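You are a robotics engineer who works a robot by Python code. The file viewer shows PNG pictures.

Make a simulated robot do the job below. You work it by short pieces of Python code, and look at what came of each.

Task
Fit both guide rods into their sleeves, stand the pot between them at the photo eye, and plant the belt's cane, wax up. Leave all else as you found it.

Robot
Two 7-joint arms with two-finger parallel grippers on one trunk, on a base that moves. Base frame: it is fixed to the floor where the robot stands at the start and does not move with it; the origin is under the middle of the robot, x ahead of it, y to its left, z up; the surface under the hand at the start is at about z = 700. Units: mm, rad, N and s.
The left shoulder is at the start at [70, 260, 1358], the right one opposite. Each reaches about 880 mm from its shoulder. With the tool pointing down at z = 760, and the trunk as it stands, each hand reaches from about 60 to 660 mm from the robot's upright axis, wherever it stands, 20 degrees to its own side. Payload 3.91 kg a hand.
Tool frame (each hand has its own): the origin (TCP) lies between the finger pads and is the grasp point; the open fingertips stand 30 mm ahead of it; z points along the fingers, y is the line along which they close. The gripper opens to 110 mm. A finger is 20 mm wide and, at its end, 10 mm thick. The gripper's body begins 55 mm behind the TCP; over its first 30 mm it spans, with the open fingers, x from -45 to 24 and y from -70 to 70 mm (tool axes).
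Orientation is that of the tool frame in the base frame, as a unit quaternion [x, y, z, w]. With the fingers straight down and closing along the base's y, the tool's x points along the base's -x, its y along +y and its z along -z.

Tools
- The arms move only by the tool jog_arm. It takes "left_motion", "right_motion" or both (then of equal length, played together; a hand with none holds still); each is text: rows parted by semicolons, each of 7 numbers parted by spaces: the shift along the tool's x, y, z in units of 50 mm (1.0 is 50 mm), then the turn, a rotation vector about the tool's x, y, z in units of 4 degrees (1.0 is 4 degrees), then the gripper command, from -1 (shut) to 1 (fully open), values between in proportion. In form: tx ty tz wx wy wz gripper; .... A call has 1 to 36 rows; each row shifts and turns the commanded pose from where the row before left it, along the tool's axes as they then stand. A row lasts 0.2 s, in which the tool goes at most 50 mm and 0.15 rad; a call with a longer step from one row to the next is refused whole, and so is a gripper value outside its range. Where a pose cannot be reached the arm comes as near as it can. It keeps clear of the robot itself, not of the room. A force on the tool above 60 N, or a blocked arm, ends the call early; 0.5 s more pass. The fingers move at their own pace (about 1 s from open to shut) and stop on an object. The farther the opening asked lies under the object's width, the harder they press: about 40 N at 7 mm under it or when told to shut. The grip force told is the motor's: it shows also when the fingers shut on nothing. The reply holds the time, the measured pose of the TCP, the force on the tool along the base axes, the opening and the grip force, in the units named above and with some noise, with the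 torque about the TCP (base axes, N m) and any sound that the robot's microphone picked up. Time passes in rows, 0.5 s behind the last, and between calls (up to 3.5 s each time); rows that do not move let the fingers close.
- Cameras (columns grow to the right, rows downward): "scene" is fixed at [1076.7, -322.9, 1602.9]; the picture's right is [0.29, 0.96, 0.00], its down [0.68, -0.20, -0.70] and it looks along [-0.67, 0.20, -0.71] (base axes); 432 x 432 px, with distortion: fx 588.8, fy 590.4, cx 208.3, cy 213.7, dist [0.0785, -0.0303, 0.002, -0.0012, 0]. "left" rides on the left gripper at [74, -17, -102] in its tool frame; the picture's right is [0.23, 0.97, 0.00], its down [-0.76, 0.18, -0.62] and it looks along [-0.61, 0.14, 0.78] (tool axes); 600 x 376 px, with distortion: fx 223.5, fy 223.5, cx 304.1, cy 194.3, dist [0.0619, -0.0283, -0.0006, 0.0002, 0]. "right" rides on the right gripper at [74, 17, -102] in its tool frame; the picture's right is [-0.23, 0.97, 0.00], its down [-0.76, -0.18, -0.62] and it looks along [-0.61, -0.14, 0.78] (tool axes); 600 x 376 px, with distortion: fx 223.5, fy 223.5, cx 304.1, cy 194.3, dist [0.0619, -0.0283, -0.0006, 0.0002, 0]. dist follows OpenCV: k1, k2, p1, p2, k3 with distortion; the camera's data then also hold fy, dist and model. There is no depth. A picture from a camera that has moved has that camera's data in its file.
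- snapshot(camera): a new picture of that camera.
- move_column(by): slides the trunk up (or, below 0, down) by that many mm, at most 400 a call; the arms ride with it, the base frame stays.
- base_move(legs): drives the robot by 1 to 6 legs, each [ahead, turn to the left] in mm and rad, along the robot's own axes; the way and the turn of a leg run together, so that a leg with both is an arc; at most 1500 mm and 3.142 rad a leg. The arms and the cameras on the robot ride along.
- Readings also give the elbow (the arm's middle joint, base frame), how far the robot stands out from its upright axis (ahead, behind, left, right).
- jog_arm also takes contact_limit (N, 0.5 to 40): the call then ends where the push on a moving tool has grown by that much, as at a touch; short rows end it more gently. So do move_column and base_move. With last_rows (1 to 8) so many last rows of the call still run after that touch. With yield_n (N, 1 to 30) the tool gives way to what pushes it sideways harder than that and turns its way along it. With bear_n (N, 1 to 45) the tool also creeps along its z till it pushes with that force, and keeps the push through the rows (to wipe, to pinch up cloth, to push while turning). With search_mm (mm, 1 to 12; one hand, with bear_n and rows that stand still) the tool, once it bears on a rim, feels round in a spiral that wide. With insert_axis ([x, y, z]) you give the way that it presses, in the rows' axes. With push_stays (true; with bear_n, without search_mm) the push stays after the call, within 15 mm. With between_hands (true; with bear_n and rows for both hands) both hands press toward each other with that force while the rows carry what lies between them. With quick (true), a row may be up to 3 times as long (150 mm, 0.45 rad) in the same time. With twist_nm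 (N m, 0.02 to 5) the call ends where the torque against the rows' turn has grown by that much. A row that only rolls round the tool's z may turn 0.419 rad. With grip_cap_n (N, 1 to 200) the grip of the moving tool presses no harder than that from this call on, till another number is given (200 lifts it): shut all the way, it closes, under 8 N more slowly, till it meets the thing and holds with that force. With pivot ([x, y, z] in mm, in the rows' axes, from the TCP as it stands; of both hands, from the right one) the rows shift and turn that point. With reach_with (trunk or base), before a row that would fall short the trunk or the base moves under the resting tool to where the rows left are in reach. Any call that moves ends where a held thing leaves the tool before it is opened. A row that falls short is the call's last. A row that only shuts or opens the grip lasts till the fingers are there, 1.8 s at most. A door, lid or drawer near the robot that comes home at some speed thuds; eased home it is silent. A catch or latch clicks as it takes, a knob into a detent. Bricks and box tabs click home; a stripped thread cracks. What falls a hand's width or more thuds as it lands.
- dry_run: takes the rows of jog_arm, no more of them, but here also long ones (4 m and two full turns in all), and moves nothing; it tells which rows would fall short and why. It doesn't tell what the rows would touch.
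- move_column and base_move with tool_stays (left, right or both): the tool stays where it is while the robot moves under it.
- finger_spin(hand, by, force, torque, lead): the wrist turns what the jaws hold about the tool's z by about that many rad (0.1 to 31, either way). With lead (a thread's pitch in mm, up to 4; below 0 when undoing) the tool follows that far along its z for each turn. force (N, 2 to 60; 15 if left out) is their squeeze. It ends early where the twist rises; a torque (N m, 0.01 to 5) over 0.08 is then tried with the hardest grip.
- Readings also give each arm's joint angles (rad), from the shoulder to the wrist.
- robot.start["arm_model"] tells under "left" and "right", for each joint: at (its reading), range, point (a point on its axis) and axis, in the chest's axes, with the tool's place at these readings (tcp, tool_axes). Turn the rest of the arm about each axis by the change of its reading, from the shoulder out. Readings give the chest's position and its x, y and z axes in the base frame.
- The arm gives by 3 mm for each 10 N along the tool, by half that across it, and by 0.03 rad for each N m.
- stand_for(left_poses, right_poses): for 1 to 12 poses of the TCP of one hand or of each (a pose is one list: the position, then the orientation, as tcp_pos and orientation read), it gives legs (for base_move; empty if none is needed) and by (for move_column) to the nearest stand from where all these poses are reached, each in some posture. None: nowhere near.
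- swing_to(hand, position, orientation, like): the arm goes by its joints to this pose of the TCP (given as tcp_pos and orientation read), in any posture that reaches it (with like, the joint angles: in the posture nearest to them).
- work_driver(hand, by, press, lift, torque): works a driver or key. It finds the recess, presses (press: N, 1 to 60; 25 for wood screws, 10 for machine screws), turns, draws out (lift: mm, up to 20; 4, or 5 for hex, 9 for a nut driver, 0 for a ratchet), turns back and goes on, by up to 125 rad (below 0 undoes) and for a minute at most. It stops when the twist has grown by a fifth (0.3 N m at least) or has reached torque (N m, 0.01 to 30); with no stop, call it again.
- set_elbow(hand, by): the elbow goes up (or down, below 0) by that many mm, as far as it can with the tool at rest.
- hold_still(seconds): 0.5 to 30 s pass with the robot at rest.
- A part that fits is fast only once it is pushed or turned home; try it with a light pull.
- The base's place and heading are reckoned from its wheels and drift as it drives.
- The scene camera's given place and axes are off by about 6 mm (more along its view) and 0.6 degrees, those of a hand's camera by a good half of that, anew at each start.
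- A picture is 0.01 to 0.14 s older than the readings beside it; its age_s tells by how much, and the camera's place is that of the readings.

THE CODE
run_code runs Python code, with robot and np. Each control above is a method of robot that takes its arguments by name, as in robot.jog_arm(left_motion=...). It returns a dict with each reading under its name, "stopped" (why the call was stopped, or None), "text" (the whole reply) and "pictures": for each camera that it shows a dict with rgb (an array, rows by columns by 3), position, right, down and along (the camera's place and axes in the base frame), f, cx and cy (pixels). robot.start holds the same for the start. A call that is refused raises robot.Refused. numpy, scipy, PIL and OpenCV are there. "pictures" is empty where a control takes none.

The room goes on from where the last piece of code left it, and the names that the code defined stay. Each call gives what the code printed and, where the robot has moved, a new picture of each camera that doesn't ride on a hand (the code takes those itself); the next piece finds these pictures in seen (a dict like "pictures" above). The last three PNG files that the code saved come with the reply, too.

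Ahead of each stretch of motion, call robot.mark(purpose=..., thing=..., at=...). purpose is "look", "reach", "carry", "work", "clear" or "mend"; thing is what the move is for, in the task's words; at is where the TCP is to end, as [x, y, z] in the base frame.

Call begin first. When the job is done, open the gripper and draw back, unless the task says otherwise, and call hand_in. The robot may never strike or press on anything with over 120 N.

Request:
begin()

```text
The code runs in /workdir/runs/start0.
t: 0.0
left_tcp_pos: [525.6, 43.0, 863.2]
left_orientation: [0.0, 1.0, 0.0, 0.0]
left_force: [0.2, -0.6, 0.7]
left_ft_torque: [-0.02, 0.02, -0.01]
left_finger_gap: 110.0
left_grasp_force: 0.0
left_joint angles: [0.415, -0.197, -0.358, 1.283, -0.154, -1.74, 0.557]
left_elbow: [245.9, 173.5, 1032.3]
right_tcp_pos: [474.1, -334.1, 863.8]
right_orientation: [0.0, 1.0, 0.001, 0.0]
right_force: [-0.3, 0.2, 0.2]
right_ft_torque: [-0.02, -0.01, -0.02]
right_finger_gap: 109.9
right_grasp_force: 0.1
right_joint angles: [0.805, 0.716, -1.072, 1.494, -1.459, -0.545, 2.175]
right_elbow: [301.2, -488.6, 1157.3]
trunk travel left (down, up): [-868.0, 72.0]
robot x, y, heading: [1.4, -0.8, 0.002]
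stands out: [578.0, 284.0, 327.0, 570.0]
chest position: [-0.7, -1.5, 1358.6]
chest axes: [[1.0, 0.0, -0.0002], [0.0, 1.0, 0.0002], [0.0002, -0.0002, 1.0]]
at 0 s; pictures: scene
```

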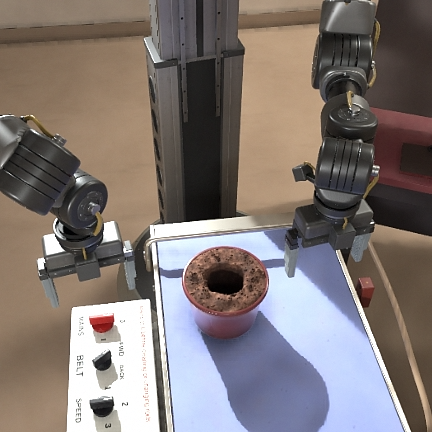

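```python
from PIL import Image
import cv2, json
print(robot.start.keys())
print(robot.start['pictures'].keys())
def save(p,name,s=2):
    im=Image.fromarray(p['rgb']); im=im.resize((int(im.width*s),int(im.height*s)),Image.LANCZOS); im.save(name)
P={}
for c in ['scene','left','right']:
    r=robot.snapshot(camera=c)
    P[c]=r['pictures'][c]
    print(c,{k:v for k,v in P[c].items() if k!='rgb'})
    save(P[c],c+'.png',2.5 if c=='scene' else 2)
print(robot.start['arm_model'])
```

```text
dict_keys(['stopped', 'text', 't', 'left_tcp_pos', 'left_orientation', 'left_force', 'left_ft_torque', 'left_finger_gap', 'left_grasp_force', 'left_joint angles', 'left_elbow', 'right_tcp_pos', 'right_orientation', 'right_force', 'right_ft_torque', 'right_finger_gap', 'right_grasp_force', 'right_joint angles', 'right_elbow', 'trunk travel left (down, up)', 'robot x, y, heading', 'stands out', 'chest position', 'chest axes', 'pictures', 'arm_model'])
dict_keys(['scene', 'right', 'left'])
scene {'position': array([1076.7, -322.9, 1602.9]), 'right': array([0.2868, 0.958 , 0.    ]), 'down': array([ 0.6842, -0.2048, -0.7   ]), 'along': array([-0.6706,  0.2007, -0.7142]), 'f': 588.8, 'cx': 208.3, 'cy': 213.7, 'fy': 590.4, 'dist': array([ 0.0785, -0.0303,  0.002 , -0.0012,  0.    ]), 'model': 'radial', 'age_s': 0.024}
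left {'position': array([452.3,  25.6, 963.5]), 'right': array([-2.269e-01,  9.739e-01,  4.000e-04]), 'down': array([0.7617, 0.1772, 0.6233]), 'along': array([ 0.607 ,  0.1417, -0.782 ]), 'f': 223.5, 'cx': 304.1, 'cy': 194.3, 'fy': 223.5, 'dist': array([ 0.0619, -0.0283, -0.0006,  0.0002,  0.    ]), 'model': 'radial', 'age_s': 0.037}
right {'position': array([ 399.1, -317.3,  966.4]), 'right': array([2.287e-01, 9.735e-01, 8.000e-04]), 'down': array([ 0.761 , -0.1793,  0.6235]), 'along': array([ 0.6071, -0.142 , -0.7818]), 'f': 223.5, 'cx': 304.1, 'cy': 194.3, 'fy': 223.5, 'dist': array([ 0.0619, -0.0283, -0.0006,  0.0002,  0.    ]), 'model': 'radial', 'age_s': 0.031}
{'left': {'at': [0.41609, -0.19687, -0.35814, 1.28194, -0.15324, -1.74097, 0.55676], 'range': [[-1.15192, 2.96706], [-0.40143, 2.56563], [-2.56563, 2.56563], [0.03491, 2.51327], [-1.46608, 1.46608], [-2.00713, 2.00713], [-3.00197, 3.00197]], 'point': [[69.8, 188.0, 0.1], [69.8, 260.4, 0.0], [114.8, 238.2, -101.8], [245.5, 175.6, -325.7], [460.6, 83.4, -317.3], [525.4, 43.1, -304.1], [525.4, 43.0, -359.1]], 'axis': [[0.0, -1.0, 0.0002], [0.9146, 0.0001, 0.4043], [-0.3965, 0.1958, 0.8969], [-0.3947, -0.9184, 0.026], [-0.144, 0.0898, 0.9855], [-0.5286, -0.8489, 0.0001], [-0.0003, 0.0003, 1.0]], 'slides': [False, False, False, False, False, False, False], 'tcp': [525.5, 43.0, -494.1], 'tool_axes': [[-1.0, 0.0002, -0.0003], [0.0002, 1.0, -0.0003], [0.0003, -0.0003, -1.0]]}, 'right': {'at': [0.80407, 0.71506, -1.07216, 1.49453, -1.45962, -0.54472, 2.17416], 'range': [[-1.15192, 2.96706], [-0.40143, 2.56563], [-2.56563, 2.56563], [0.03491, 2.51327], [-1.46608, 1.46608], [-2.00713, 2.00713], [-3.00197, 3.00197]], 'point': [[69.8, -187.6, 0.1], [69.8, -259.9, 0.1], [131.5, -334.4, -59.3], [298.7, -487.5, -199.7], [496.1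, -367.5, -237.8], [473.4, -334.4, -304.1], [473.4, -334.4, -359.1]], 'axis': [[0.0, -1.0, 0.0002], [-0.6937, -0.0001, -0.7203], [0.5439, -0.6558, -0.5236], [0.3833, -0.3609, 0.8502], [0.4854, -0.7044, -0.5179], [0.8235, 0.5674, 0.0001], [0.0002, -0.0001, -1.0]], 'slides': [False, False, False, False, False, False, False], 'tcp': [473.4, -334.4, -494.1], 'tool_axes': [[-1.0, 0.0001, -0.0002], [0.0001, 1.0, -0.0001], [0.0002, -0.0001, -1.0]]}}
at 0 s; pictures: scene.png, left.png, right.png
```

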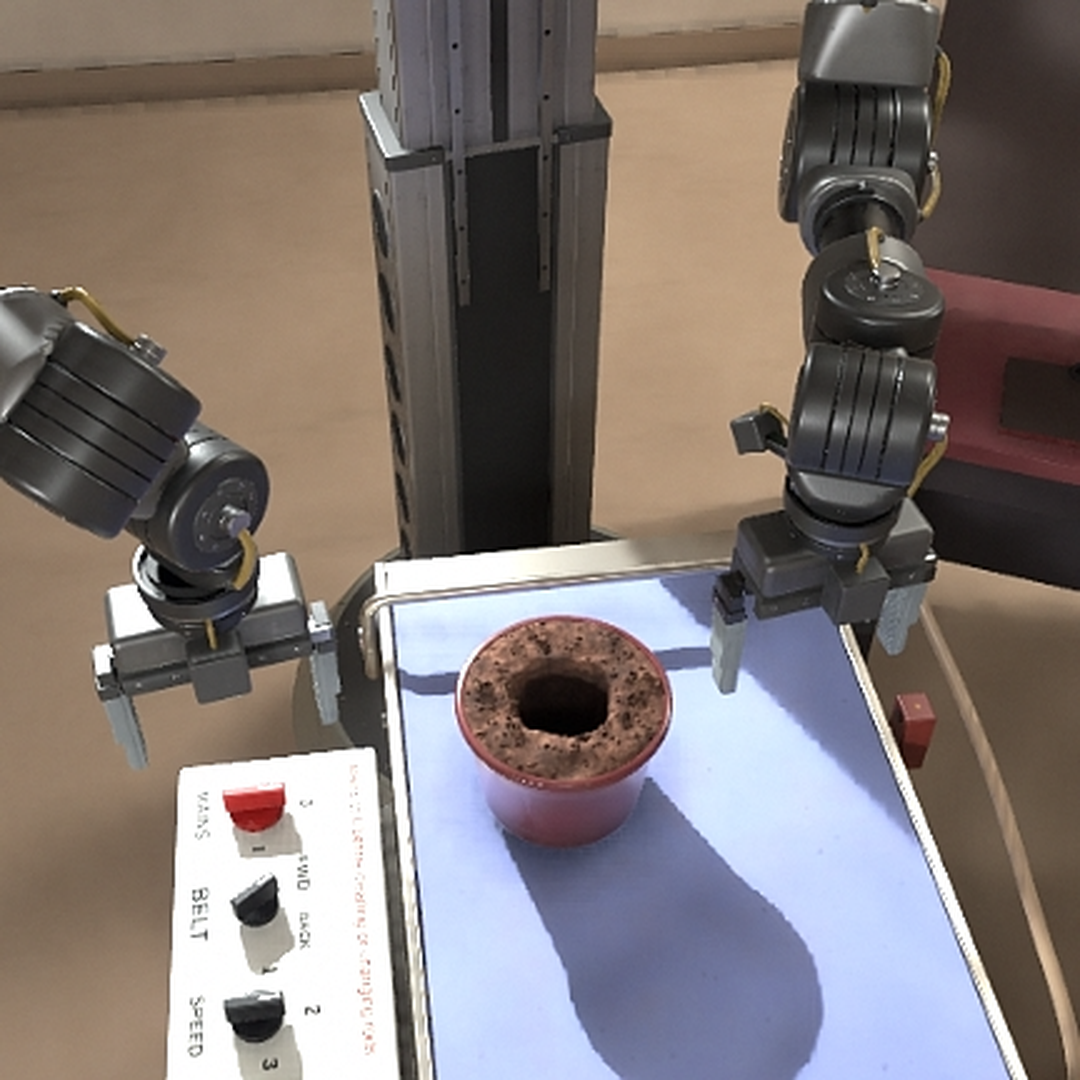

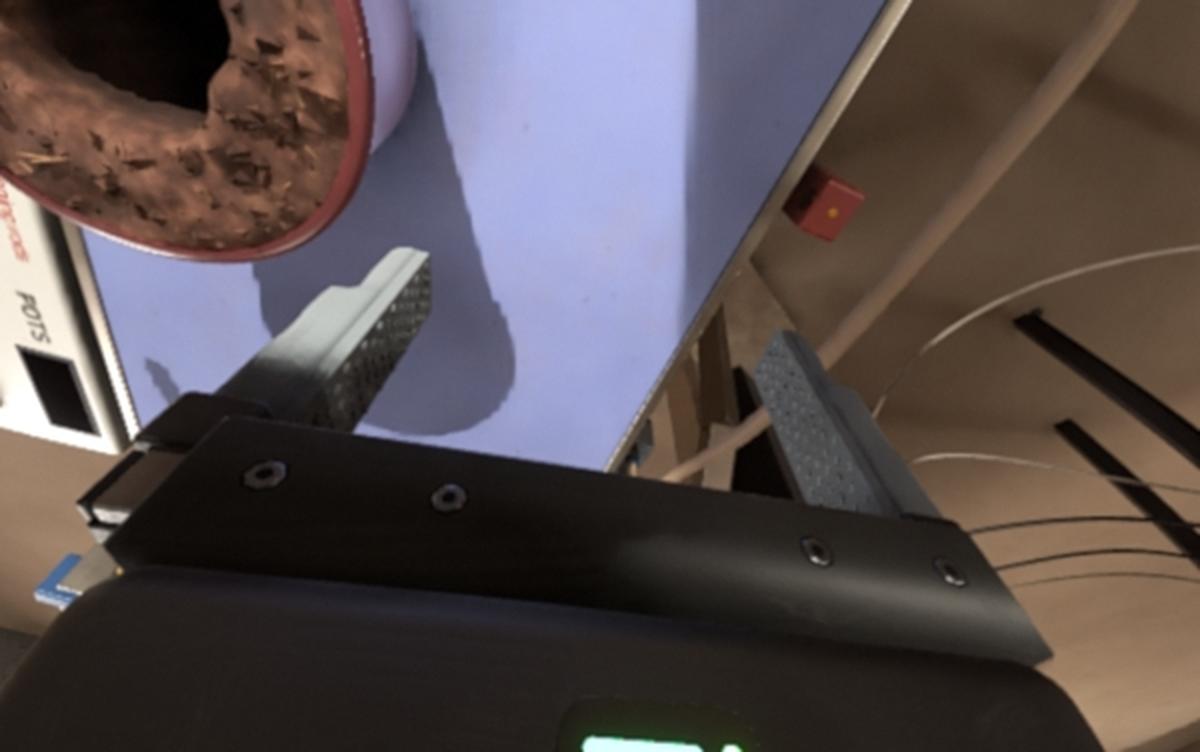

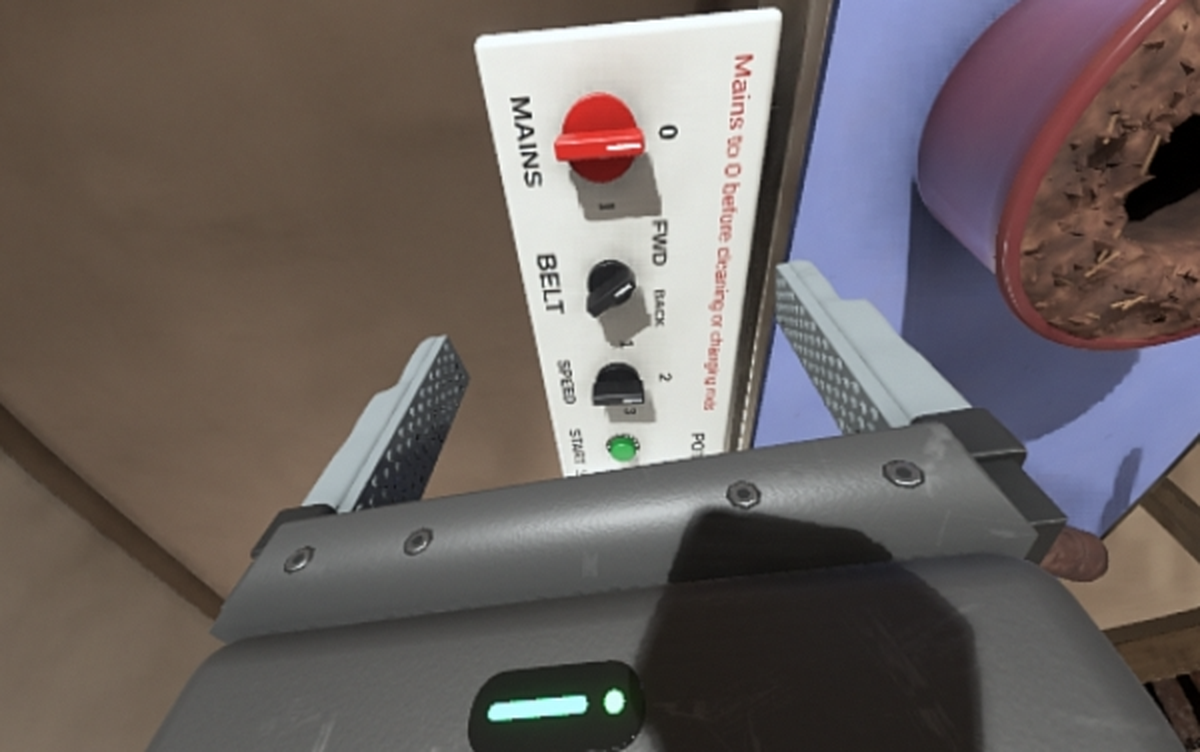

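```python
from scipy.spatial.transform import Rotation as Rot
from PIL import ImageDraw
np.set_printoptions(precision=2,suppress=True,linewidth=160)
def KD(p):
    return np.array([[p['f'],0,p['cx']],[0,p.get('fy',p['f']),p['cy']],[0,0,1.]]), np.array(p.get('dist',np.zeros(5)),float)
def Rc(p): return np.stack([p['right'],p['down'],p['along']],1)
def ray(p,uv):
    K,D=KD(p)
    n=cv2.undistortPointsIter(np.array([[uv]],float),K,D,None,None,(3,100,1e-9))[0,0]
    d=Rc(p)@np.array([n[0],n[1],1]); return np.array(p['position'],float), d/np.linalg.norm(d)
def onz(p,uv,z):
    o,d=ray(p,uv); return o+d*(z-o[2])/d[2]
def proj(p,X):
    X=np.atleast_2d(np.array(X,float)); K,D=KD(p)
    c=(X-p['position'])@Rc(p)
    z=np.where(c[:,2]>1,c[:,2],np.nan)
    x=c[:,0]/z;y=c[:,1]/z;r2=x*x+y*y
    r2=np.where(r2<3.0,r2,np.nan)
    k=1+D[0]*r2+D[1]*r2*r2
    xd=x*k+2*D[2]*x*y+D[3]*(r2+2*x*x); yd=y*k+D[2]*(r2+2*y*y)+2*D[3]*x*y
    return np.stack([K[0,0]*xd+K[0,2],K[1,1]*yd+K[1,2]],1)
def tri(obs):
    A=np.zeros((3,3));b=np.zeros(3);rs=[]
    for p,uv in obs:
        o,d=ray(p,uv);M=np.eye(3)-np.outer(d,d);A+=M;b+=M@o;rs.append((o,M))
    X=np.linalg.solve(A,b); return X,[round(float(np.linalg.norm(M@(X-o))),1) for o,M in rs]
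def ortho(p,z,xr,yr,s=1.0,name=None,grid=50):
    # image: up = +x, left = +y
    xs=np.arange(xr[1],xr[0],-1/s); ys=np.arange(yr[1],yr[0],-1/s)
    X,Y=np.meshgrid(xs,ys,indexing='ij')
    uv=proj(p,np.stack([X.ravel(),Y.ravel(),np.full(X.size,z)],1))
    uv=np.nan_to_num(uv,nan=-100).astype(np.float32).reshape(X.shape+(2,))
    im=cv2.remap(p['rgb'],uv[...,0],uv[...,1],cv2.INTER_CUBIC)
    im=Image.fromarray(im);d=ImageDraw.Draw(im,'RGBA')
    for x in np.arange(np.ceil(xr[0]/grid)*grid,xr[1],grid):
        v=(xr[1]-x)*s;d.line([(0,v),(im.width,v)],fill=(255,255,0,60));d.text((2,v),str(int(x)),fill=(255,255,0,255))
    for y in np.arange(np.ceil(yr[0]/grid)*grid,yr[1],grid):
        u=(yr[1]-y)*s;d.line([(u,0),(u,im.height)],fill=(255,255,0,60));d.text((u+2,2),str(int(y)),fill=(255,255,0,255))
    if name: im.save(name)
    return im
def crop(p,box,s,name=None,gamma=1.0,tick=10):
    u0,v0,u1,v1=box
    a=(255*(p['rgb'][v0:v1,u0:u1]/255.)**gamma).astype(np.uint8)
    im=Image.fromarray(a).resize((int((u1-u0)*s),int((v1-v0)*s)),Image.BICUBIC);d=ImageDraw.Draw(im,'RGBA')
    for u in range(int(np.ceil(u0/tick)*tick),u1,tick):
        x=(u-u0+.5)*s;d.line([(x,0),(x,8)],fill=(255,255,0,255));d.text((x+2,8),str(u),fill=(255,255,0,255))
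    for v in range(int(np.ceil(v0/tick)*tick),v1,tick):
        y=(v-v0+.5)*s;d.line([(0,y),(8,y)],fill=(255,255,0,255));d.text((10,y-4),str(v),fill=(255,255,0,255))
    if name: im.save(name)
    return im
P0=dict(P)
for c in P0: ortho(P0[c],700,(250,1400),(-600,500),0.9,c+'.png',100)
```

```text
at 0 s; pictures: scene.png, left.png, right.png
```

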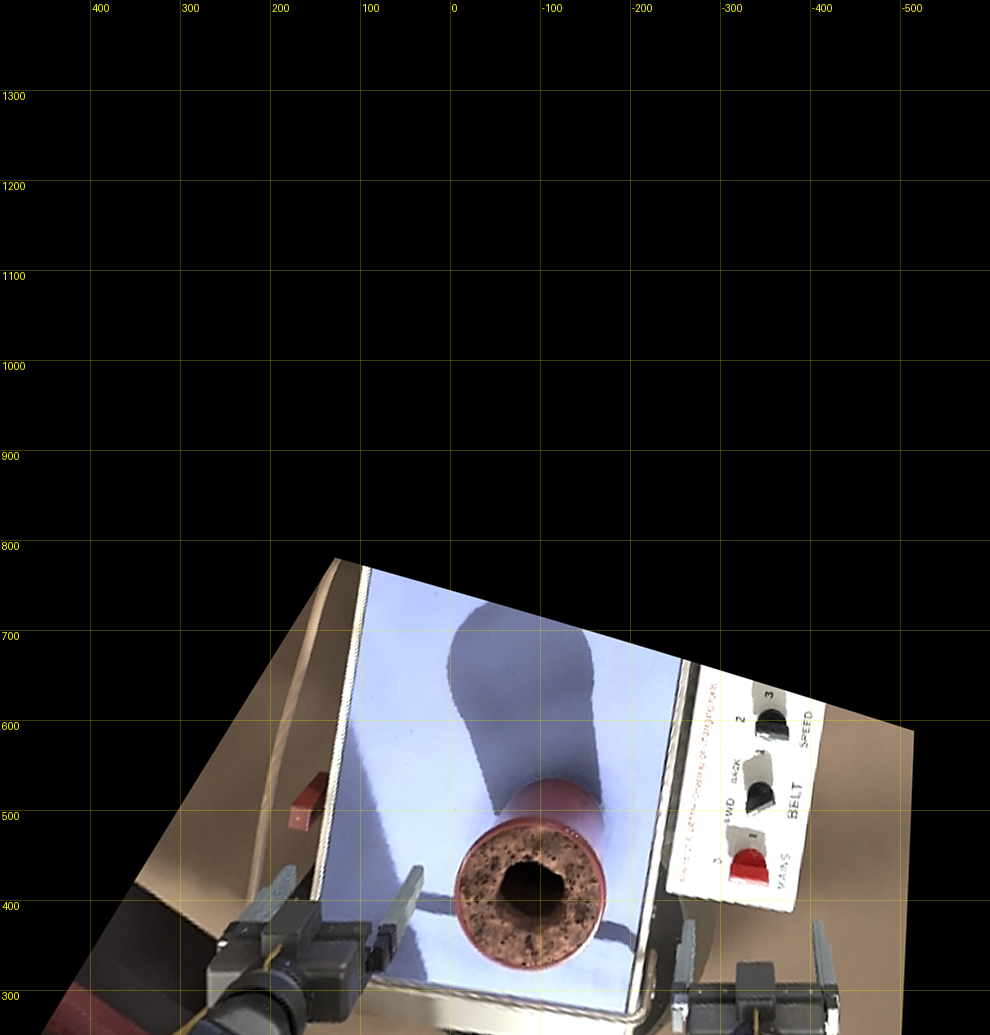

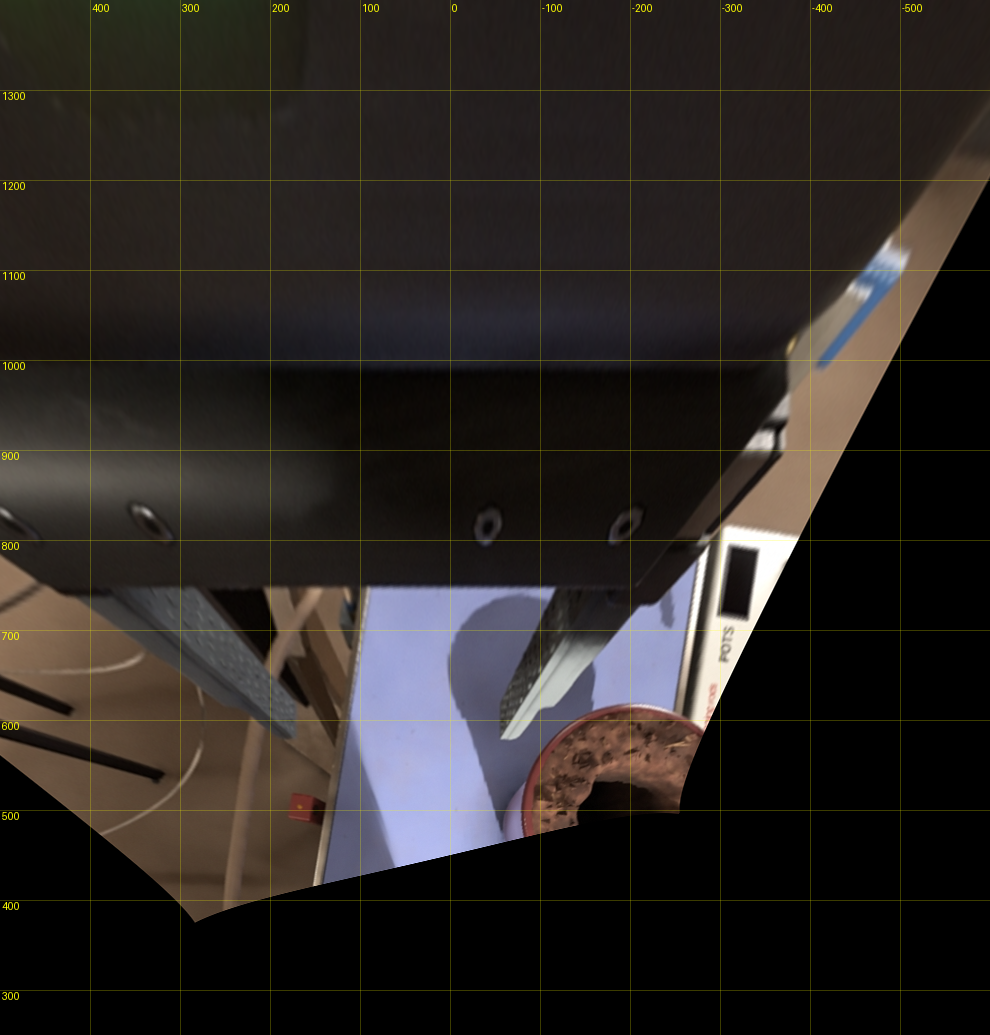

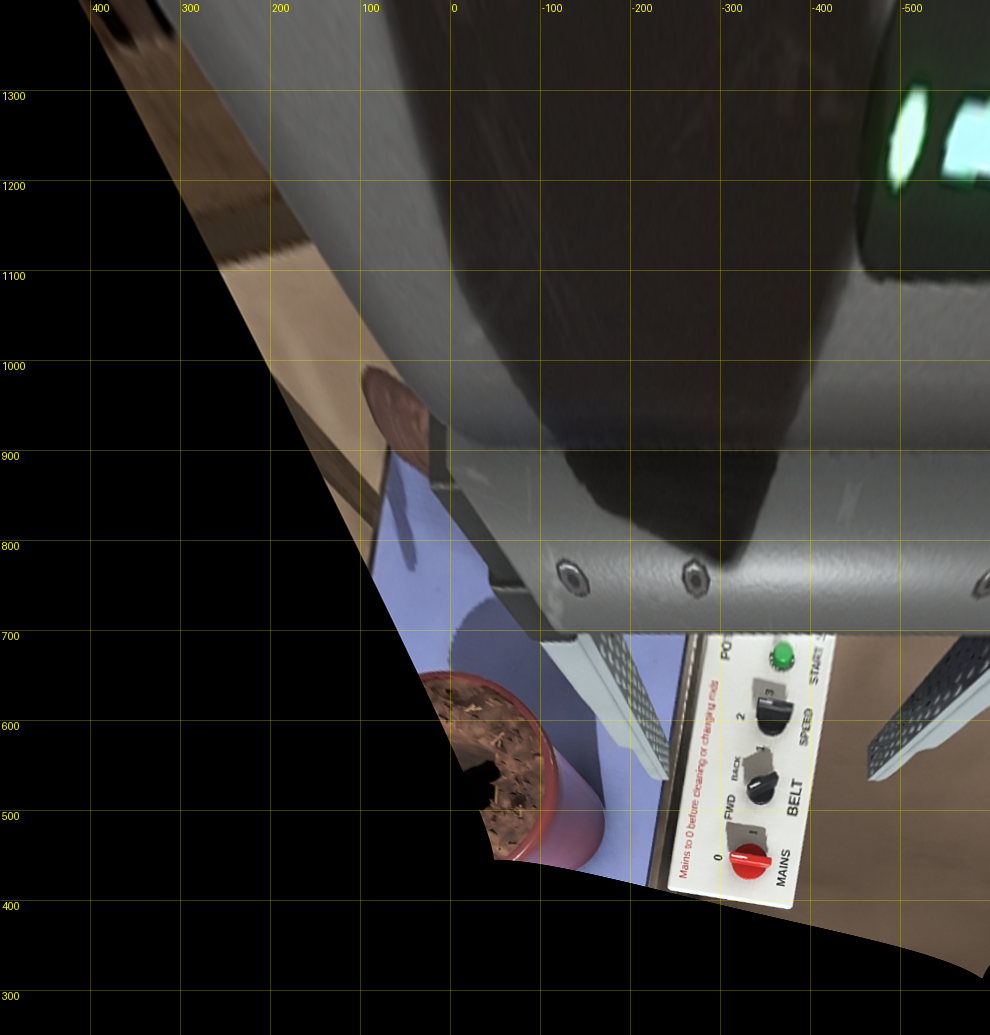

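```python
S=dict(robot.start)
GR={'left':1.0,'right':1.0}
def upd(r):
    global S
    if 'left_tcp_pos' in r: S=r
    return r
def pose(h): return np.array(S[h+'_tcp_pos'],float), Rot.from_quat(S[h+'_orientation'])
RD=Rot.from_quat([0,1,0,0])
def Rz(d): return Rot.from_euler('z',d,degrees=True)
def Ry(d): return Rot.from_euler('y',d,degrees=True)
def Rx(d): return Rot.from_euler('x',d,degrees=True)
def interp(p0,R0,p1,R1,t):
    return p0+(p1-p0)*t, R0*Rot.from_rotvec((R0.inv()*R1).as_rotvec()*t)
def nrows(p0,R0,p1,R1,v=40,w=0.12):
    return max(1,int(np.ceil(max(np.linalg.norm(p1-p0)/v,(R0.inv()*R1).magnitude()/w)-1e-6)))
def path(h,wps,v=40,w=0.12,start=None):
    # wps: list of (pos,R,grip[,n]) -> list of (pos,R,grip)
    p,R=start if start is not None else pose(h); g=GR[h]; out=[]
    for wp in wps:
        p1=np.array(wp[0],float);R1=wp[1];g1=g if len(wp)<3 or wp[2] is None else wp[2]
        n=wp[3] if len(wp)>3 else nrows(p,R,p1,R1,v,w)
        for i in range(1,n+1):
            a,b=interp(p,R,p1,R1,i/n); out.append((a,b,g1))
        p,R,g=p1,R1,g1
    return out
def rows(h,pts,start=None):
    p,R=start if start is not None else pose(h); o=[]
    for a,b,g in pts:
        t=R.inv().apply(a-p)/50; w=np.degrees((R.inv()*b).as_rotvec())/4
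        o.append(' '.join('%.5f'%x for x in [*t,*w,g])); p,R=a,b
    return '; '.join(o)
def show(r,hs=('left','right')):
    print('t',r.get('t'),'stopped:',r['stopped'])
    for h in hs:
        print(h,'pos',r[h+'_tcp_pos'],'q',r[h+'_orientation'],'F',r[h+'_force'],'T',r[h+'_ft_torque'],'gap',r[h+'_finger_gap'],'gf',r[h+'_grasp_force'],'elbow',r[h+'_elbow'],'j',r[h+'_joint angles'])
    print('base',r['robot x, y, heading'],'chest',r['chest position'])
    known=('t:','left_','right_','trunk travel','robot x','stands out','chest ')
    for l in r['text'].split('\n'):
        if not l.startswith(known): print('  >',l)
def jog(left=None,right=None,quiet=False,**kw):
    a={}
    if left is not None: a['left_motion']=rows('left',left)
    if right is not None: a['right_motion']=rows('right',right)
    r=upd(robot.jog_arm(**a,**kw))
    if left is not None: GR['left']=left[-1][2]
    if right is not None: GR['right']=right[-1][2]
    if not quiet: show(r,[h for h,x in (('left',left),('right',right)) if x is not None])
    return r
def dry(left=None,right=None):
    a={}
    if left is not None: a['left_motion']=rows('left',left)
    if right is not None: a['right_motion']=rows('right',right)
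    r=robot.dry_run(**a); print(r['text']); return r
def snap(c,name=None,s=2):
    r=robot.snapshot(camera=c); p=r['pictures'][c]
    if name: save(p,name,s)
    return p
L=path('left',[([520,90,1150],Ry(-25)*RD,1,9)])
Rr=path('right',[([500,-330,1150],Rz(10)*Ry(-25)*RD,1,9)])
dry(L,Rr)
```

```text
left hand would fall short: row 5, 6, 7, 8, 9 (row 5: joint 6 at its end (1 is at the shoulder); short by 24.0 mm and 0.035 rad; another posture of the arm reaches the last pose; with reach_with the robot looks for a place from which the rows are in reach)
at 0 s; pictures: scene
```

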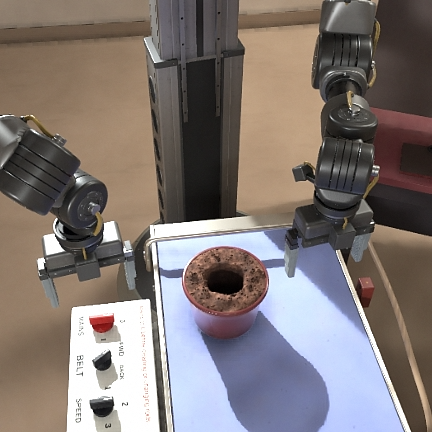

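```python
for p,t in [([560,90,1050],30),([580,90,1080],35),([600,100,1100],35),([560,130,1100],35)]:
    L=path('left',[(p,Rz(-10)*Ry(-t)*RD,1,9)])
    print(p,t); dry(L)
```

```text
[560, 90, 1050] 30
every row is in reach
[580, 90, 1080] 35
every row is in reach
[600, 100, 1100] 35
every row is in reach
[560, 130, 1100] 35
left hand would fall short: row 8, 9 (row 8: the arm would meet the robot's body; short by 13.0 mm and 0.035 rad; another posture of the arm reaches the last pose; with reach_with the robot looks for a place from which the rows are in reach)
at 0 s; pictures: scene
```

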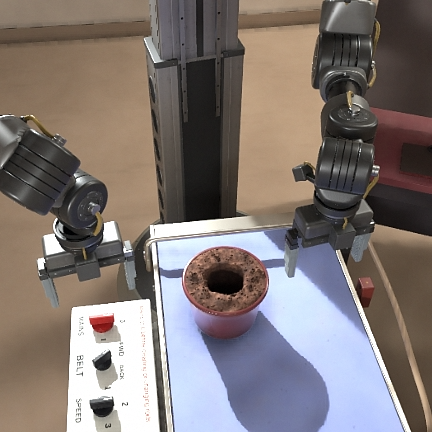

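```python
robot.mark(purpose='look',thing='guide rods, sleeves and cane along the belt',at=[580,90,1080])
L=path('left',[([580,90,1080],Rz(-10)*Ry(-32)*RD,1,9)])
Rr=path('right',[([560,-330,1130],Rz(10)*Ry(-30)*RD,1,9)])
dry(L,Rr)
jog(L,Rr)
P1={c:snap(c,c+'.png',2.4) for c in ['left','right']}
```

```text
every row is in reach
t 2.4 stopped: None
left pos [578.4, 90.5, 1080.5] q [0.084, 0.958, -0.025, 0.272] F [-0.1, -0.6, -0.9] T [0.02, -0.03, 0.01] gap 110.0 gf 0.0 elbow [265.8, 197.2, 1041.2] j [0.469, -0.143, -0.278, 1.901, -0.25, -1.848, 0.36]
right pos [560.1, -330.2, 1130.0] q [-0.085, 0.962, 0.02, 0.259] F [-0.2, 0.4, -1.4] T [0.0, 0.01, 0.01] gap 109.9 gf 0.0 elbow [311.9, -552.5, 1359.3] j [1.578, 0.965, -1.541, 2.023, -1.257, -0.382, 2.388]
base [1.4, -0.8, 0.002] chest [-0.9, -1.6, 1358.5]
  > left joints allow a turn about the tool's z of: [0.0, -3.142]
  > right joints allow a turn about the tool's z of: [0.524, -5.411]
at 2 s; pictures: scene, left.png, right.png
```

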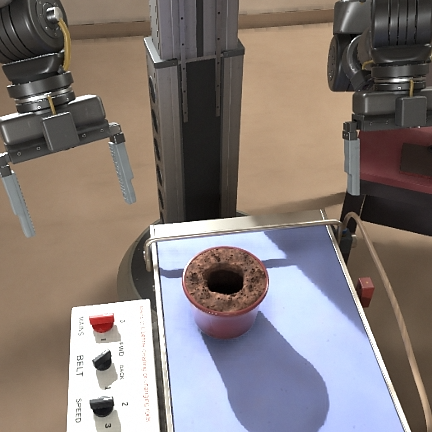

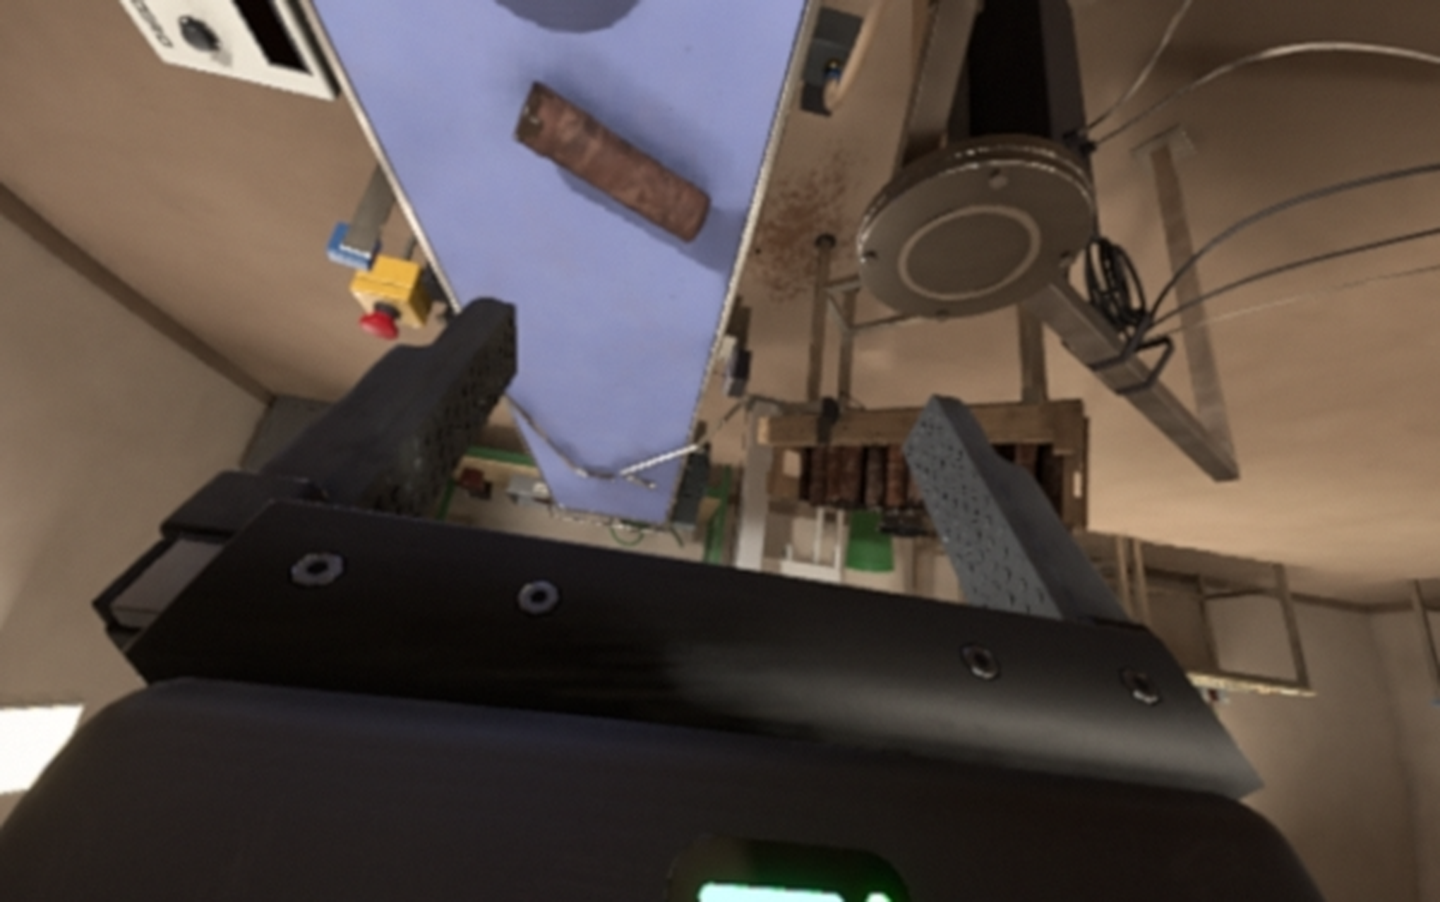

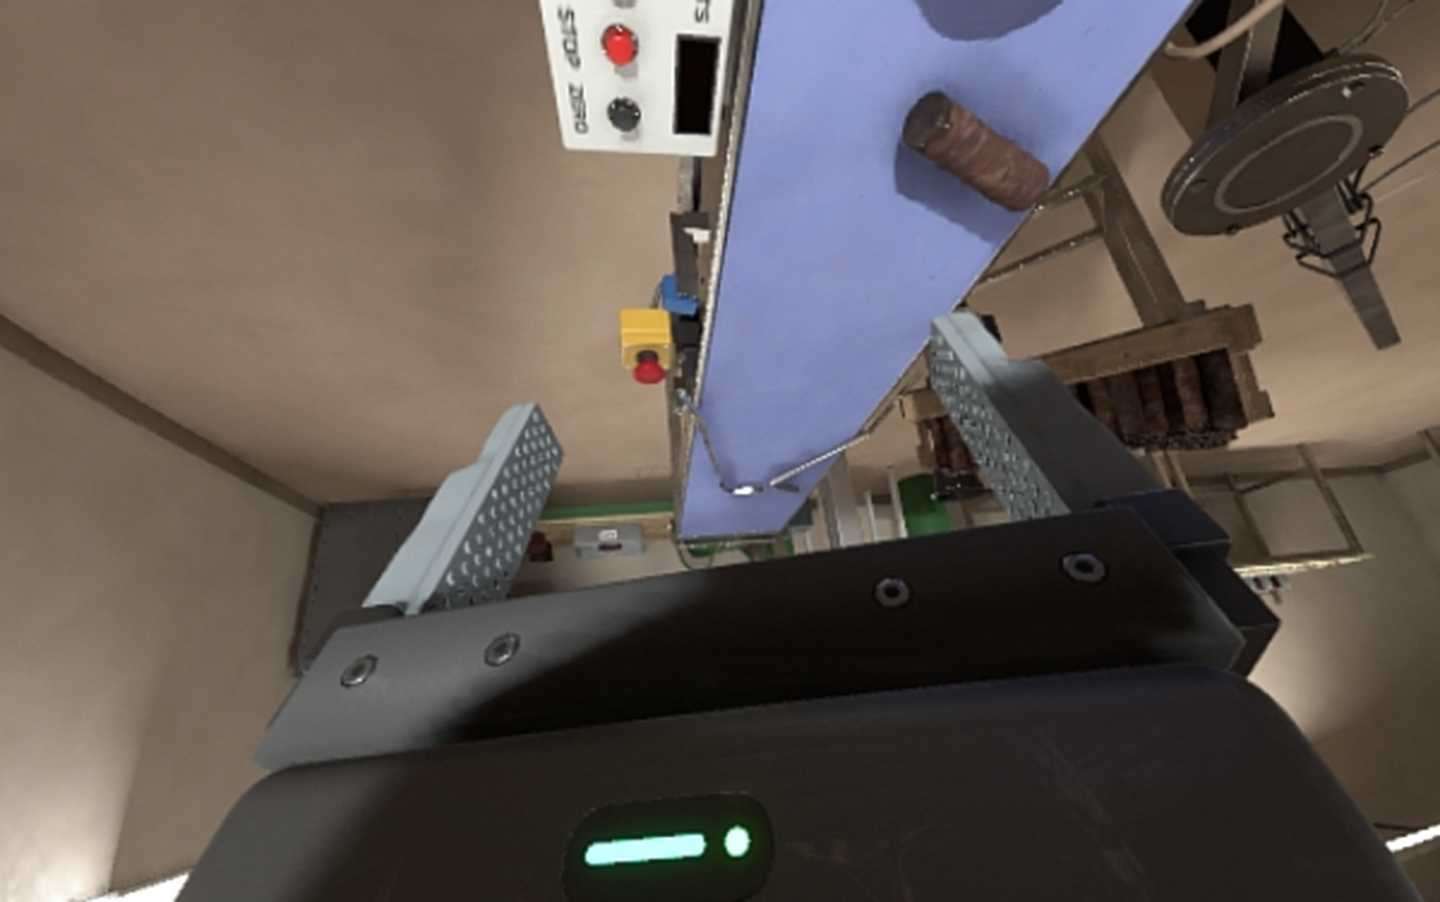

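```python
def avg(c,n=6):
    ps=[robot.snapshot(camera=c)['pictures'][c] for i in range(n)]
    p=dict(ps[-1]); p['rgb']=np.clip(np.mean([q['rgb'].astype(float) for q in ps],0)+.5,0,255).astype(np.uint8)
    for k in ['position','right','down','along']: p[k]=np.mean([q[k] for q in ps],0)
    return p
P1={c:avg(c) for c in ['left','right']}
for c in P1: ortho(P1[c],700,(600,2400),(-900,500),0.65,c+'.png',100)
a=crop(P1['left'],(120,60,340,240),5,gamma=.8,tick=20);b=crop(P1['right'],(240,60,460,240),5,gamma=.8,tick=20)
im=Image.new('RGB',(1100,1800));im.paste(a,(0,0));im.paste(b,(0,900));im.save('c.png')
```

```text
at 2 s; pictures: left.png, right.png, c.png
```

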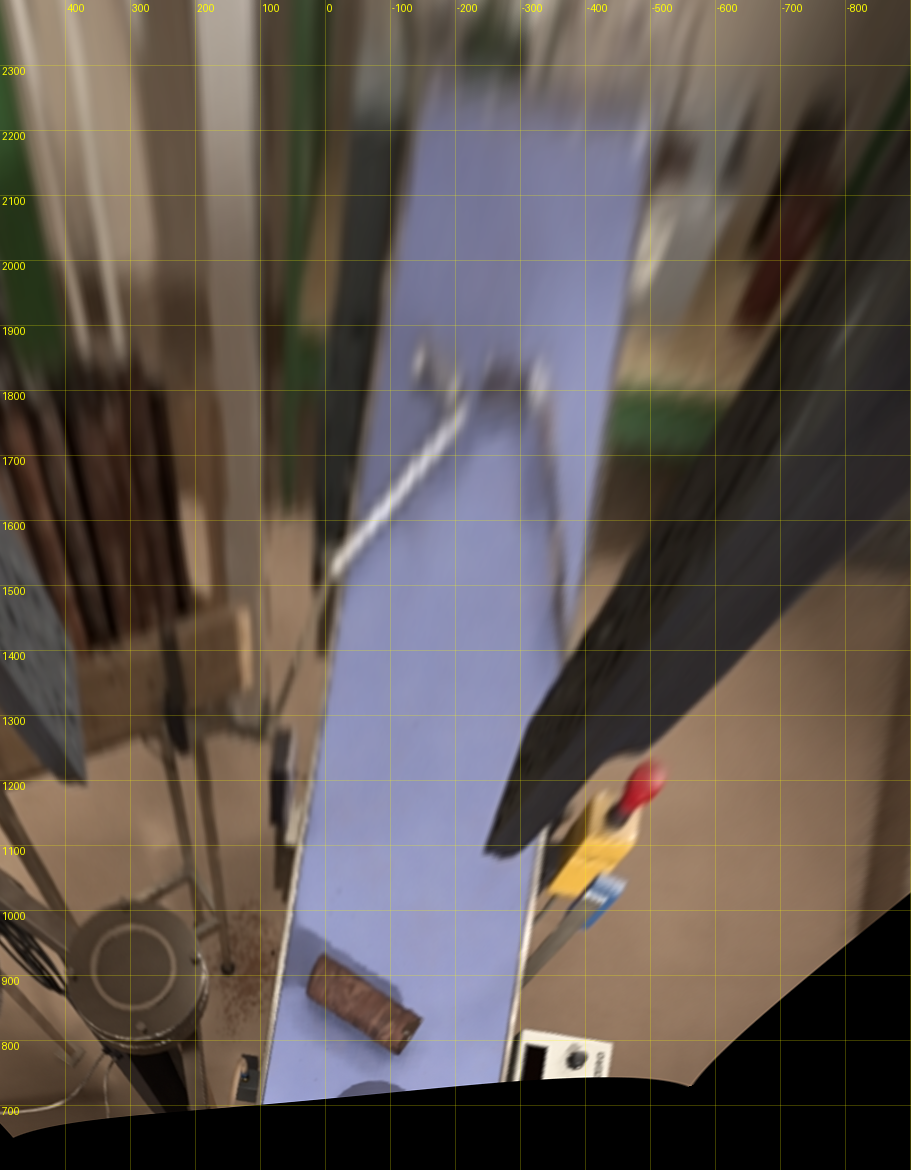

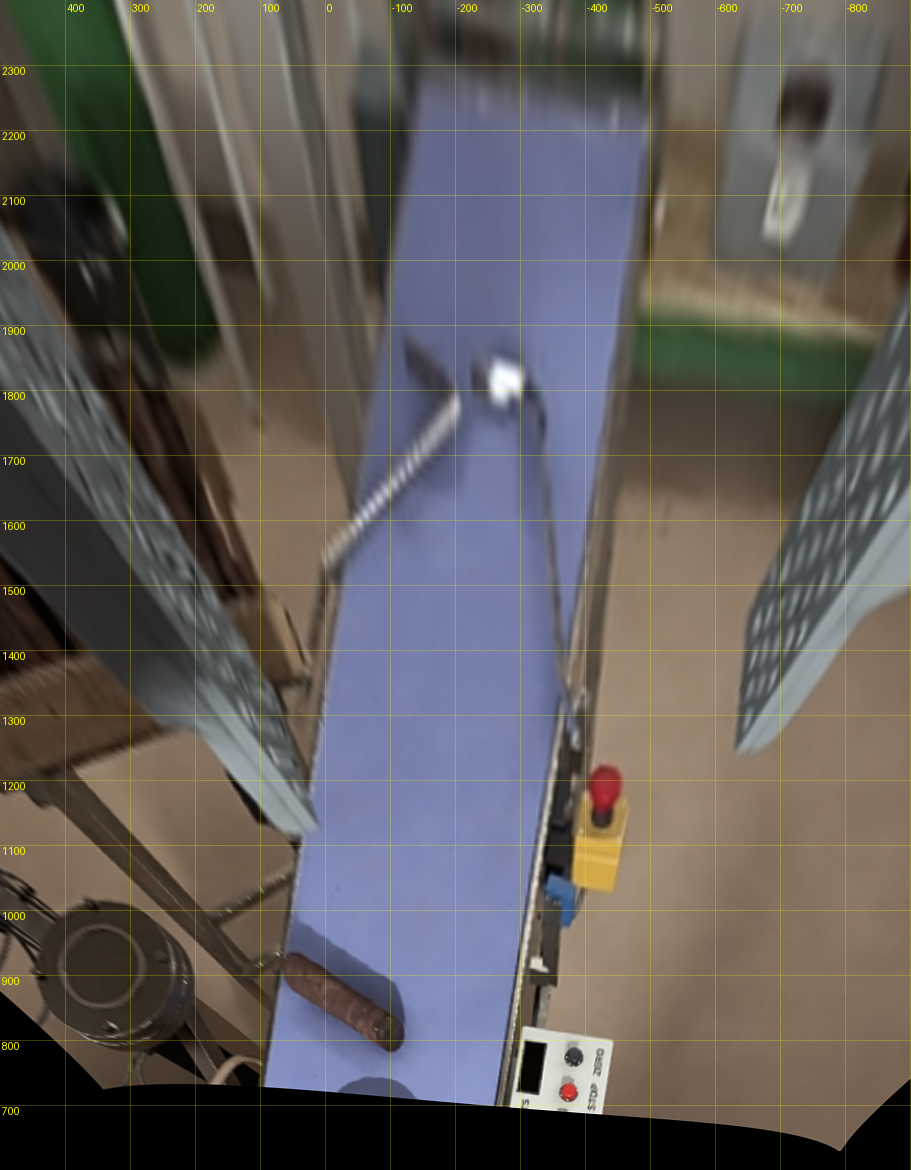

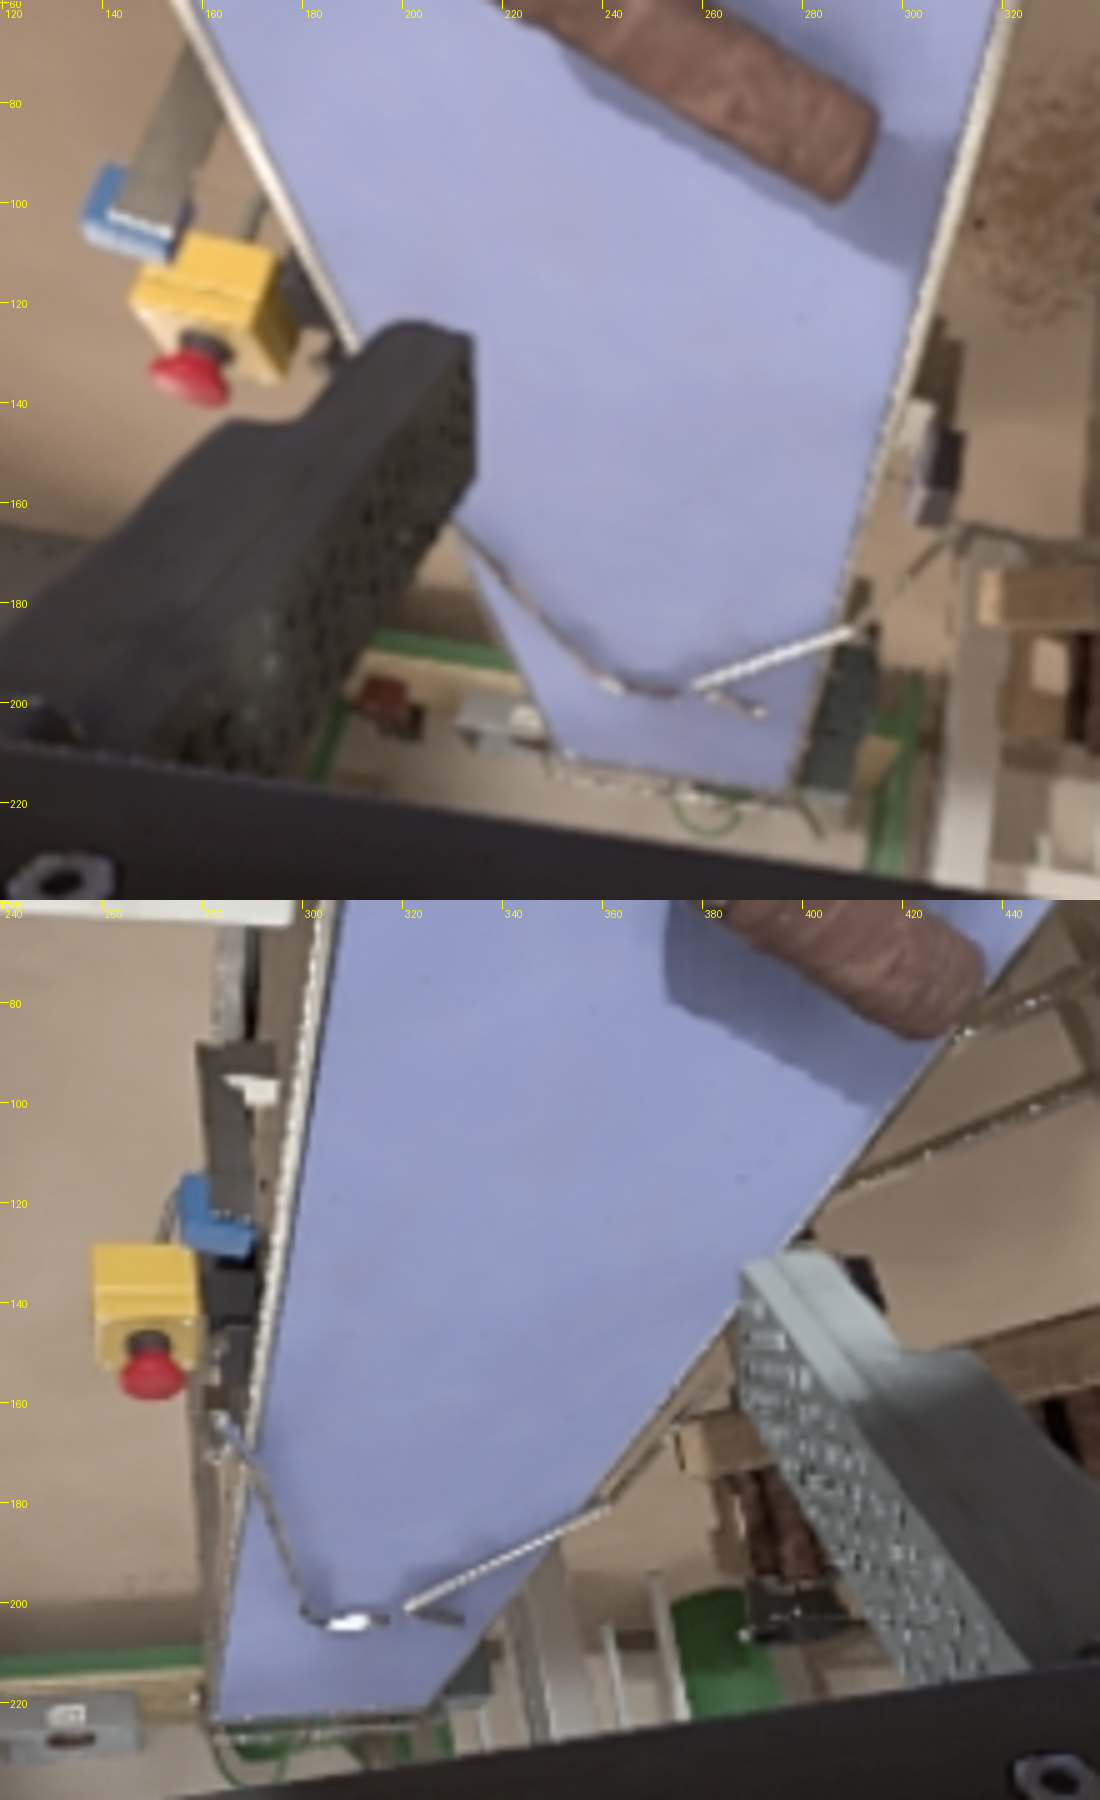

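```python
ortho(P0['scene'],0,(-2000,1000),(-1500,1500),0.33,'scene.png',200)
ortho(P0['right'],0,(-200,4000),(-3000,500),0.25,'r0.png',200)
ortho(P1['right'],0,(-200,4000),(-3000,500),0.25,'r1.png',200)
pl,pr=P1['left'],P1['right']
for n,a,b in [('estop top',(157,136),(270,156)),('blue',(137,105),(276,124)),('rodL bend',(290,186),(361,181)),('rodL bend2',(258,197),(320.5,201)),('rodL tip',(273,202),(332,203.5)),('rodR bend2',(240,196),(301,202))]:
    print(n,tri([(pl,a),(pr,b)]))
```

```text
estop top (array([1104.21, -419.41,  755.65]), [2.4, 2.4])
blue (array([ 947.74, -375.86,  759.41]), [1.4, 1.4])
rodL bend (array([1508.04,   -7.25,  709.45]), [1.6, 1.6])
rodL bend2 (array([1738.68, -209.81,  712.6 ]), [0.9, 0.9])
rodL tip (array([1825.64, -129.54,  706.34]), [1.9, 1.9])
rodR bend2 (array([1769.62, -328.97,  702.11]), [7.0, 7.0])
at 2 s; pictures: scene.png, r0.png, r1.png
```

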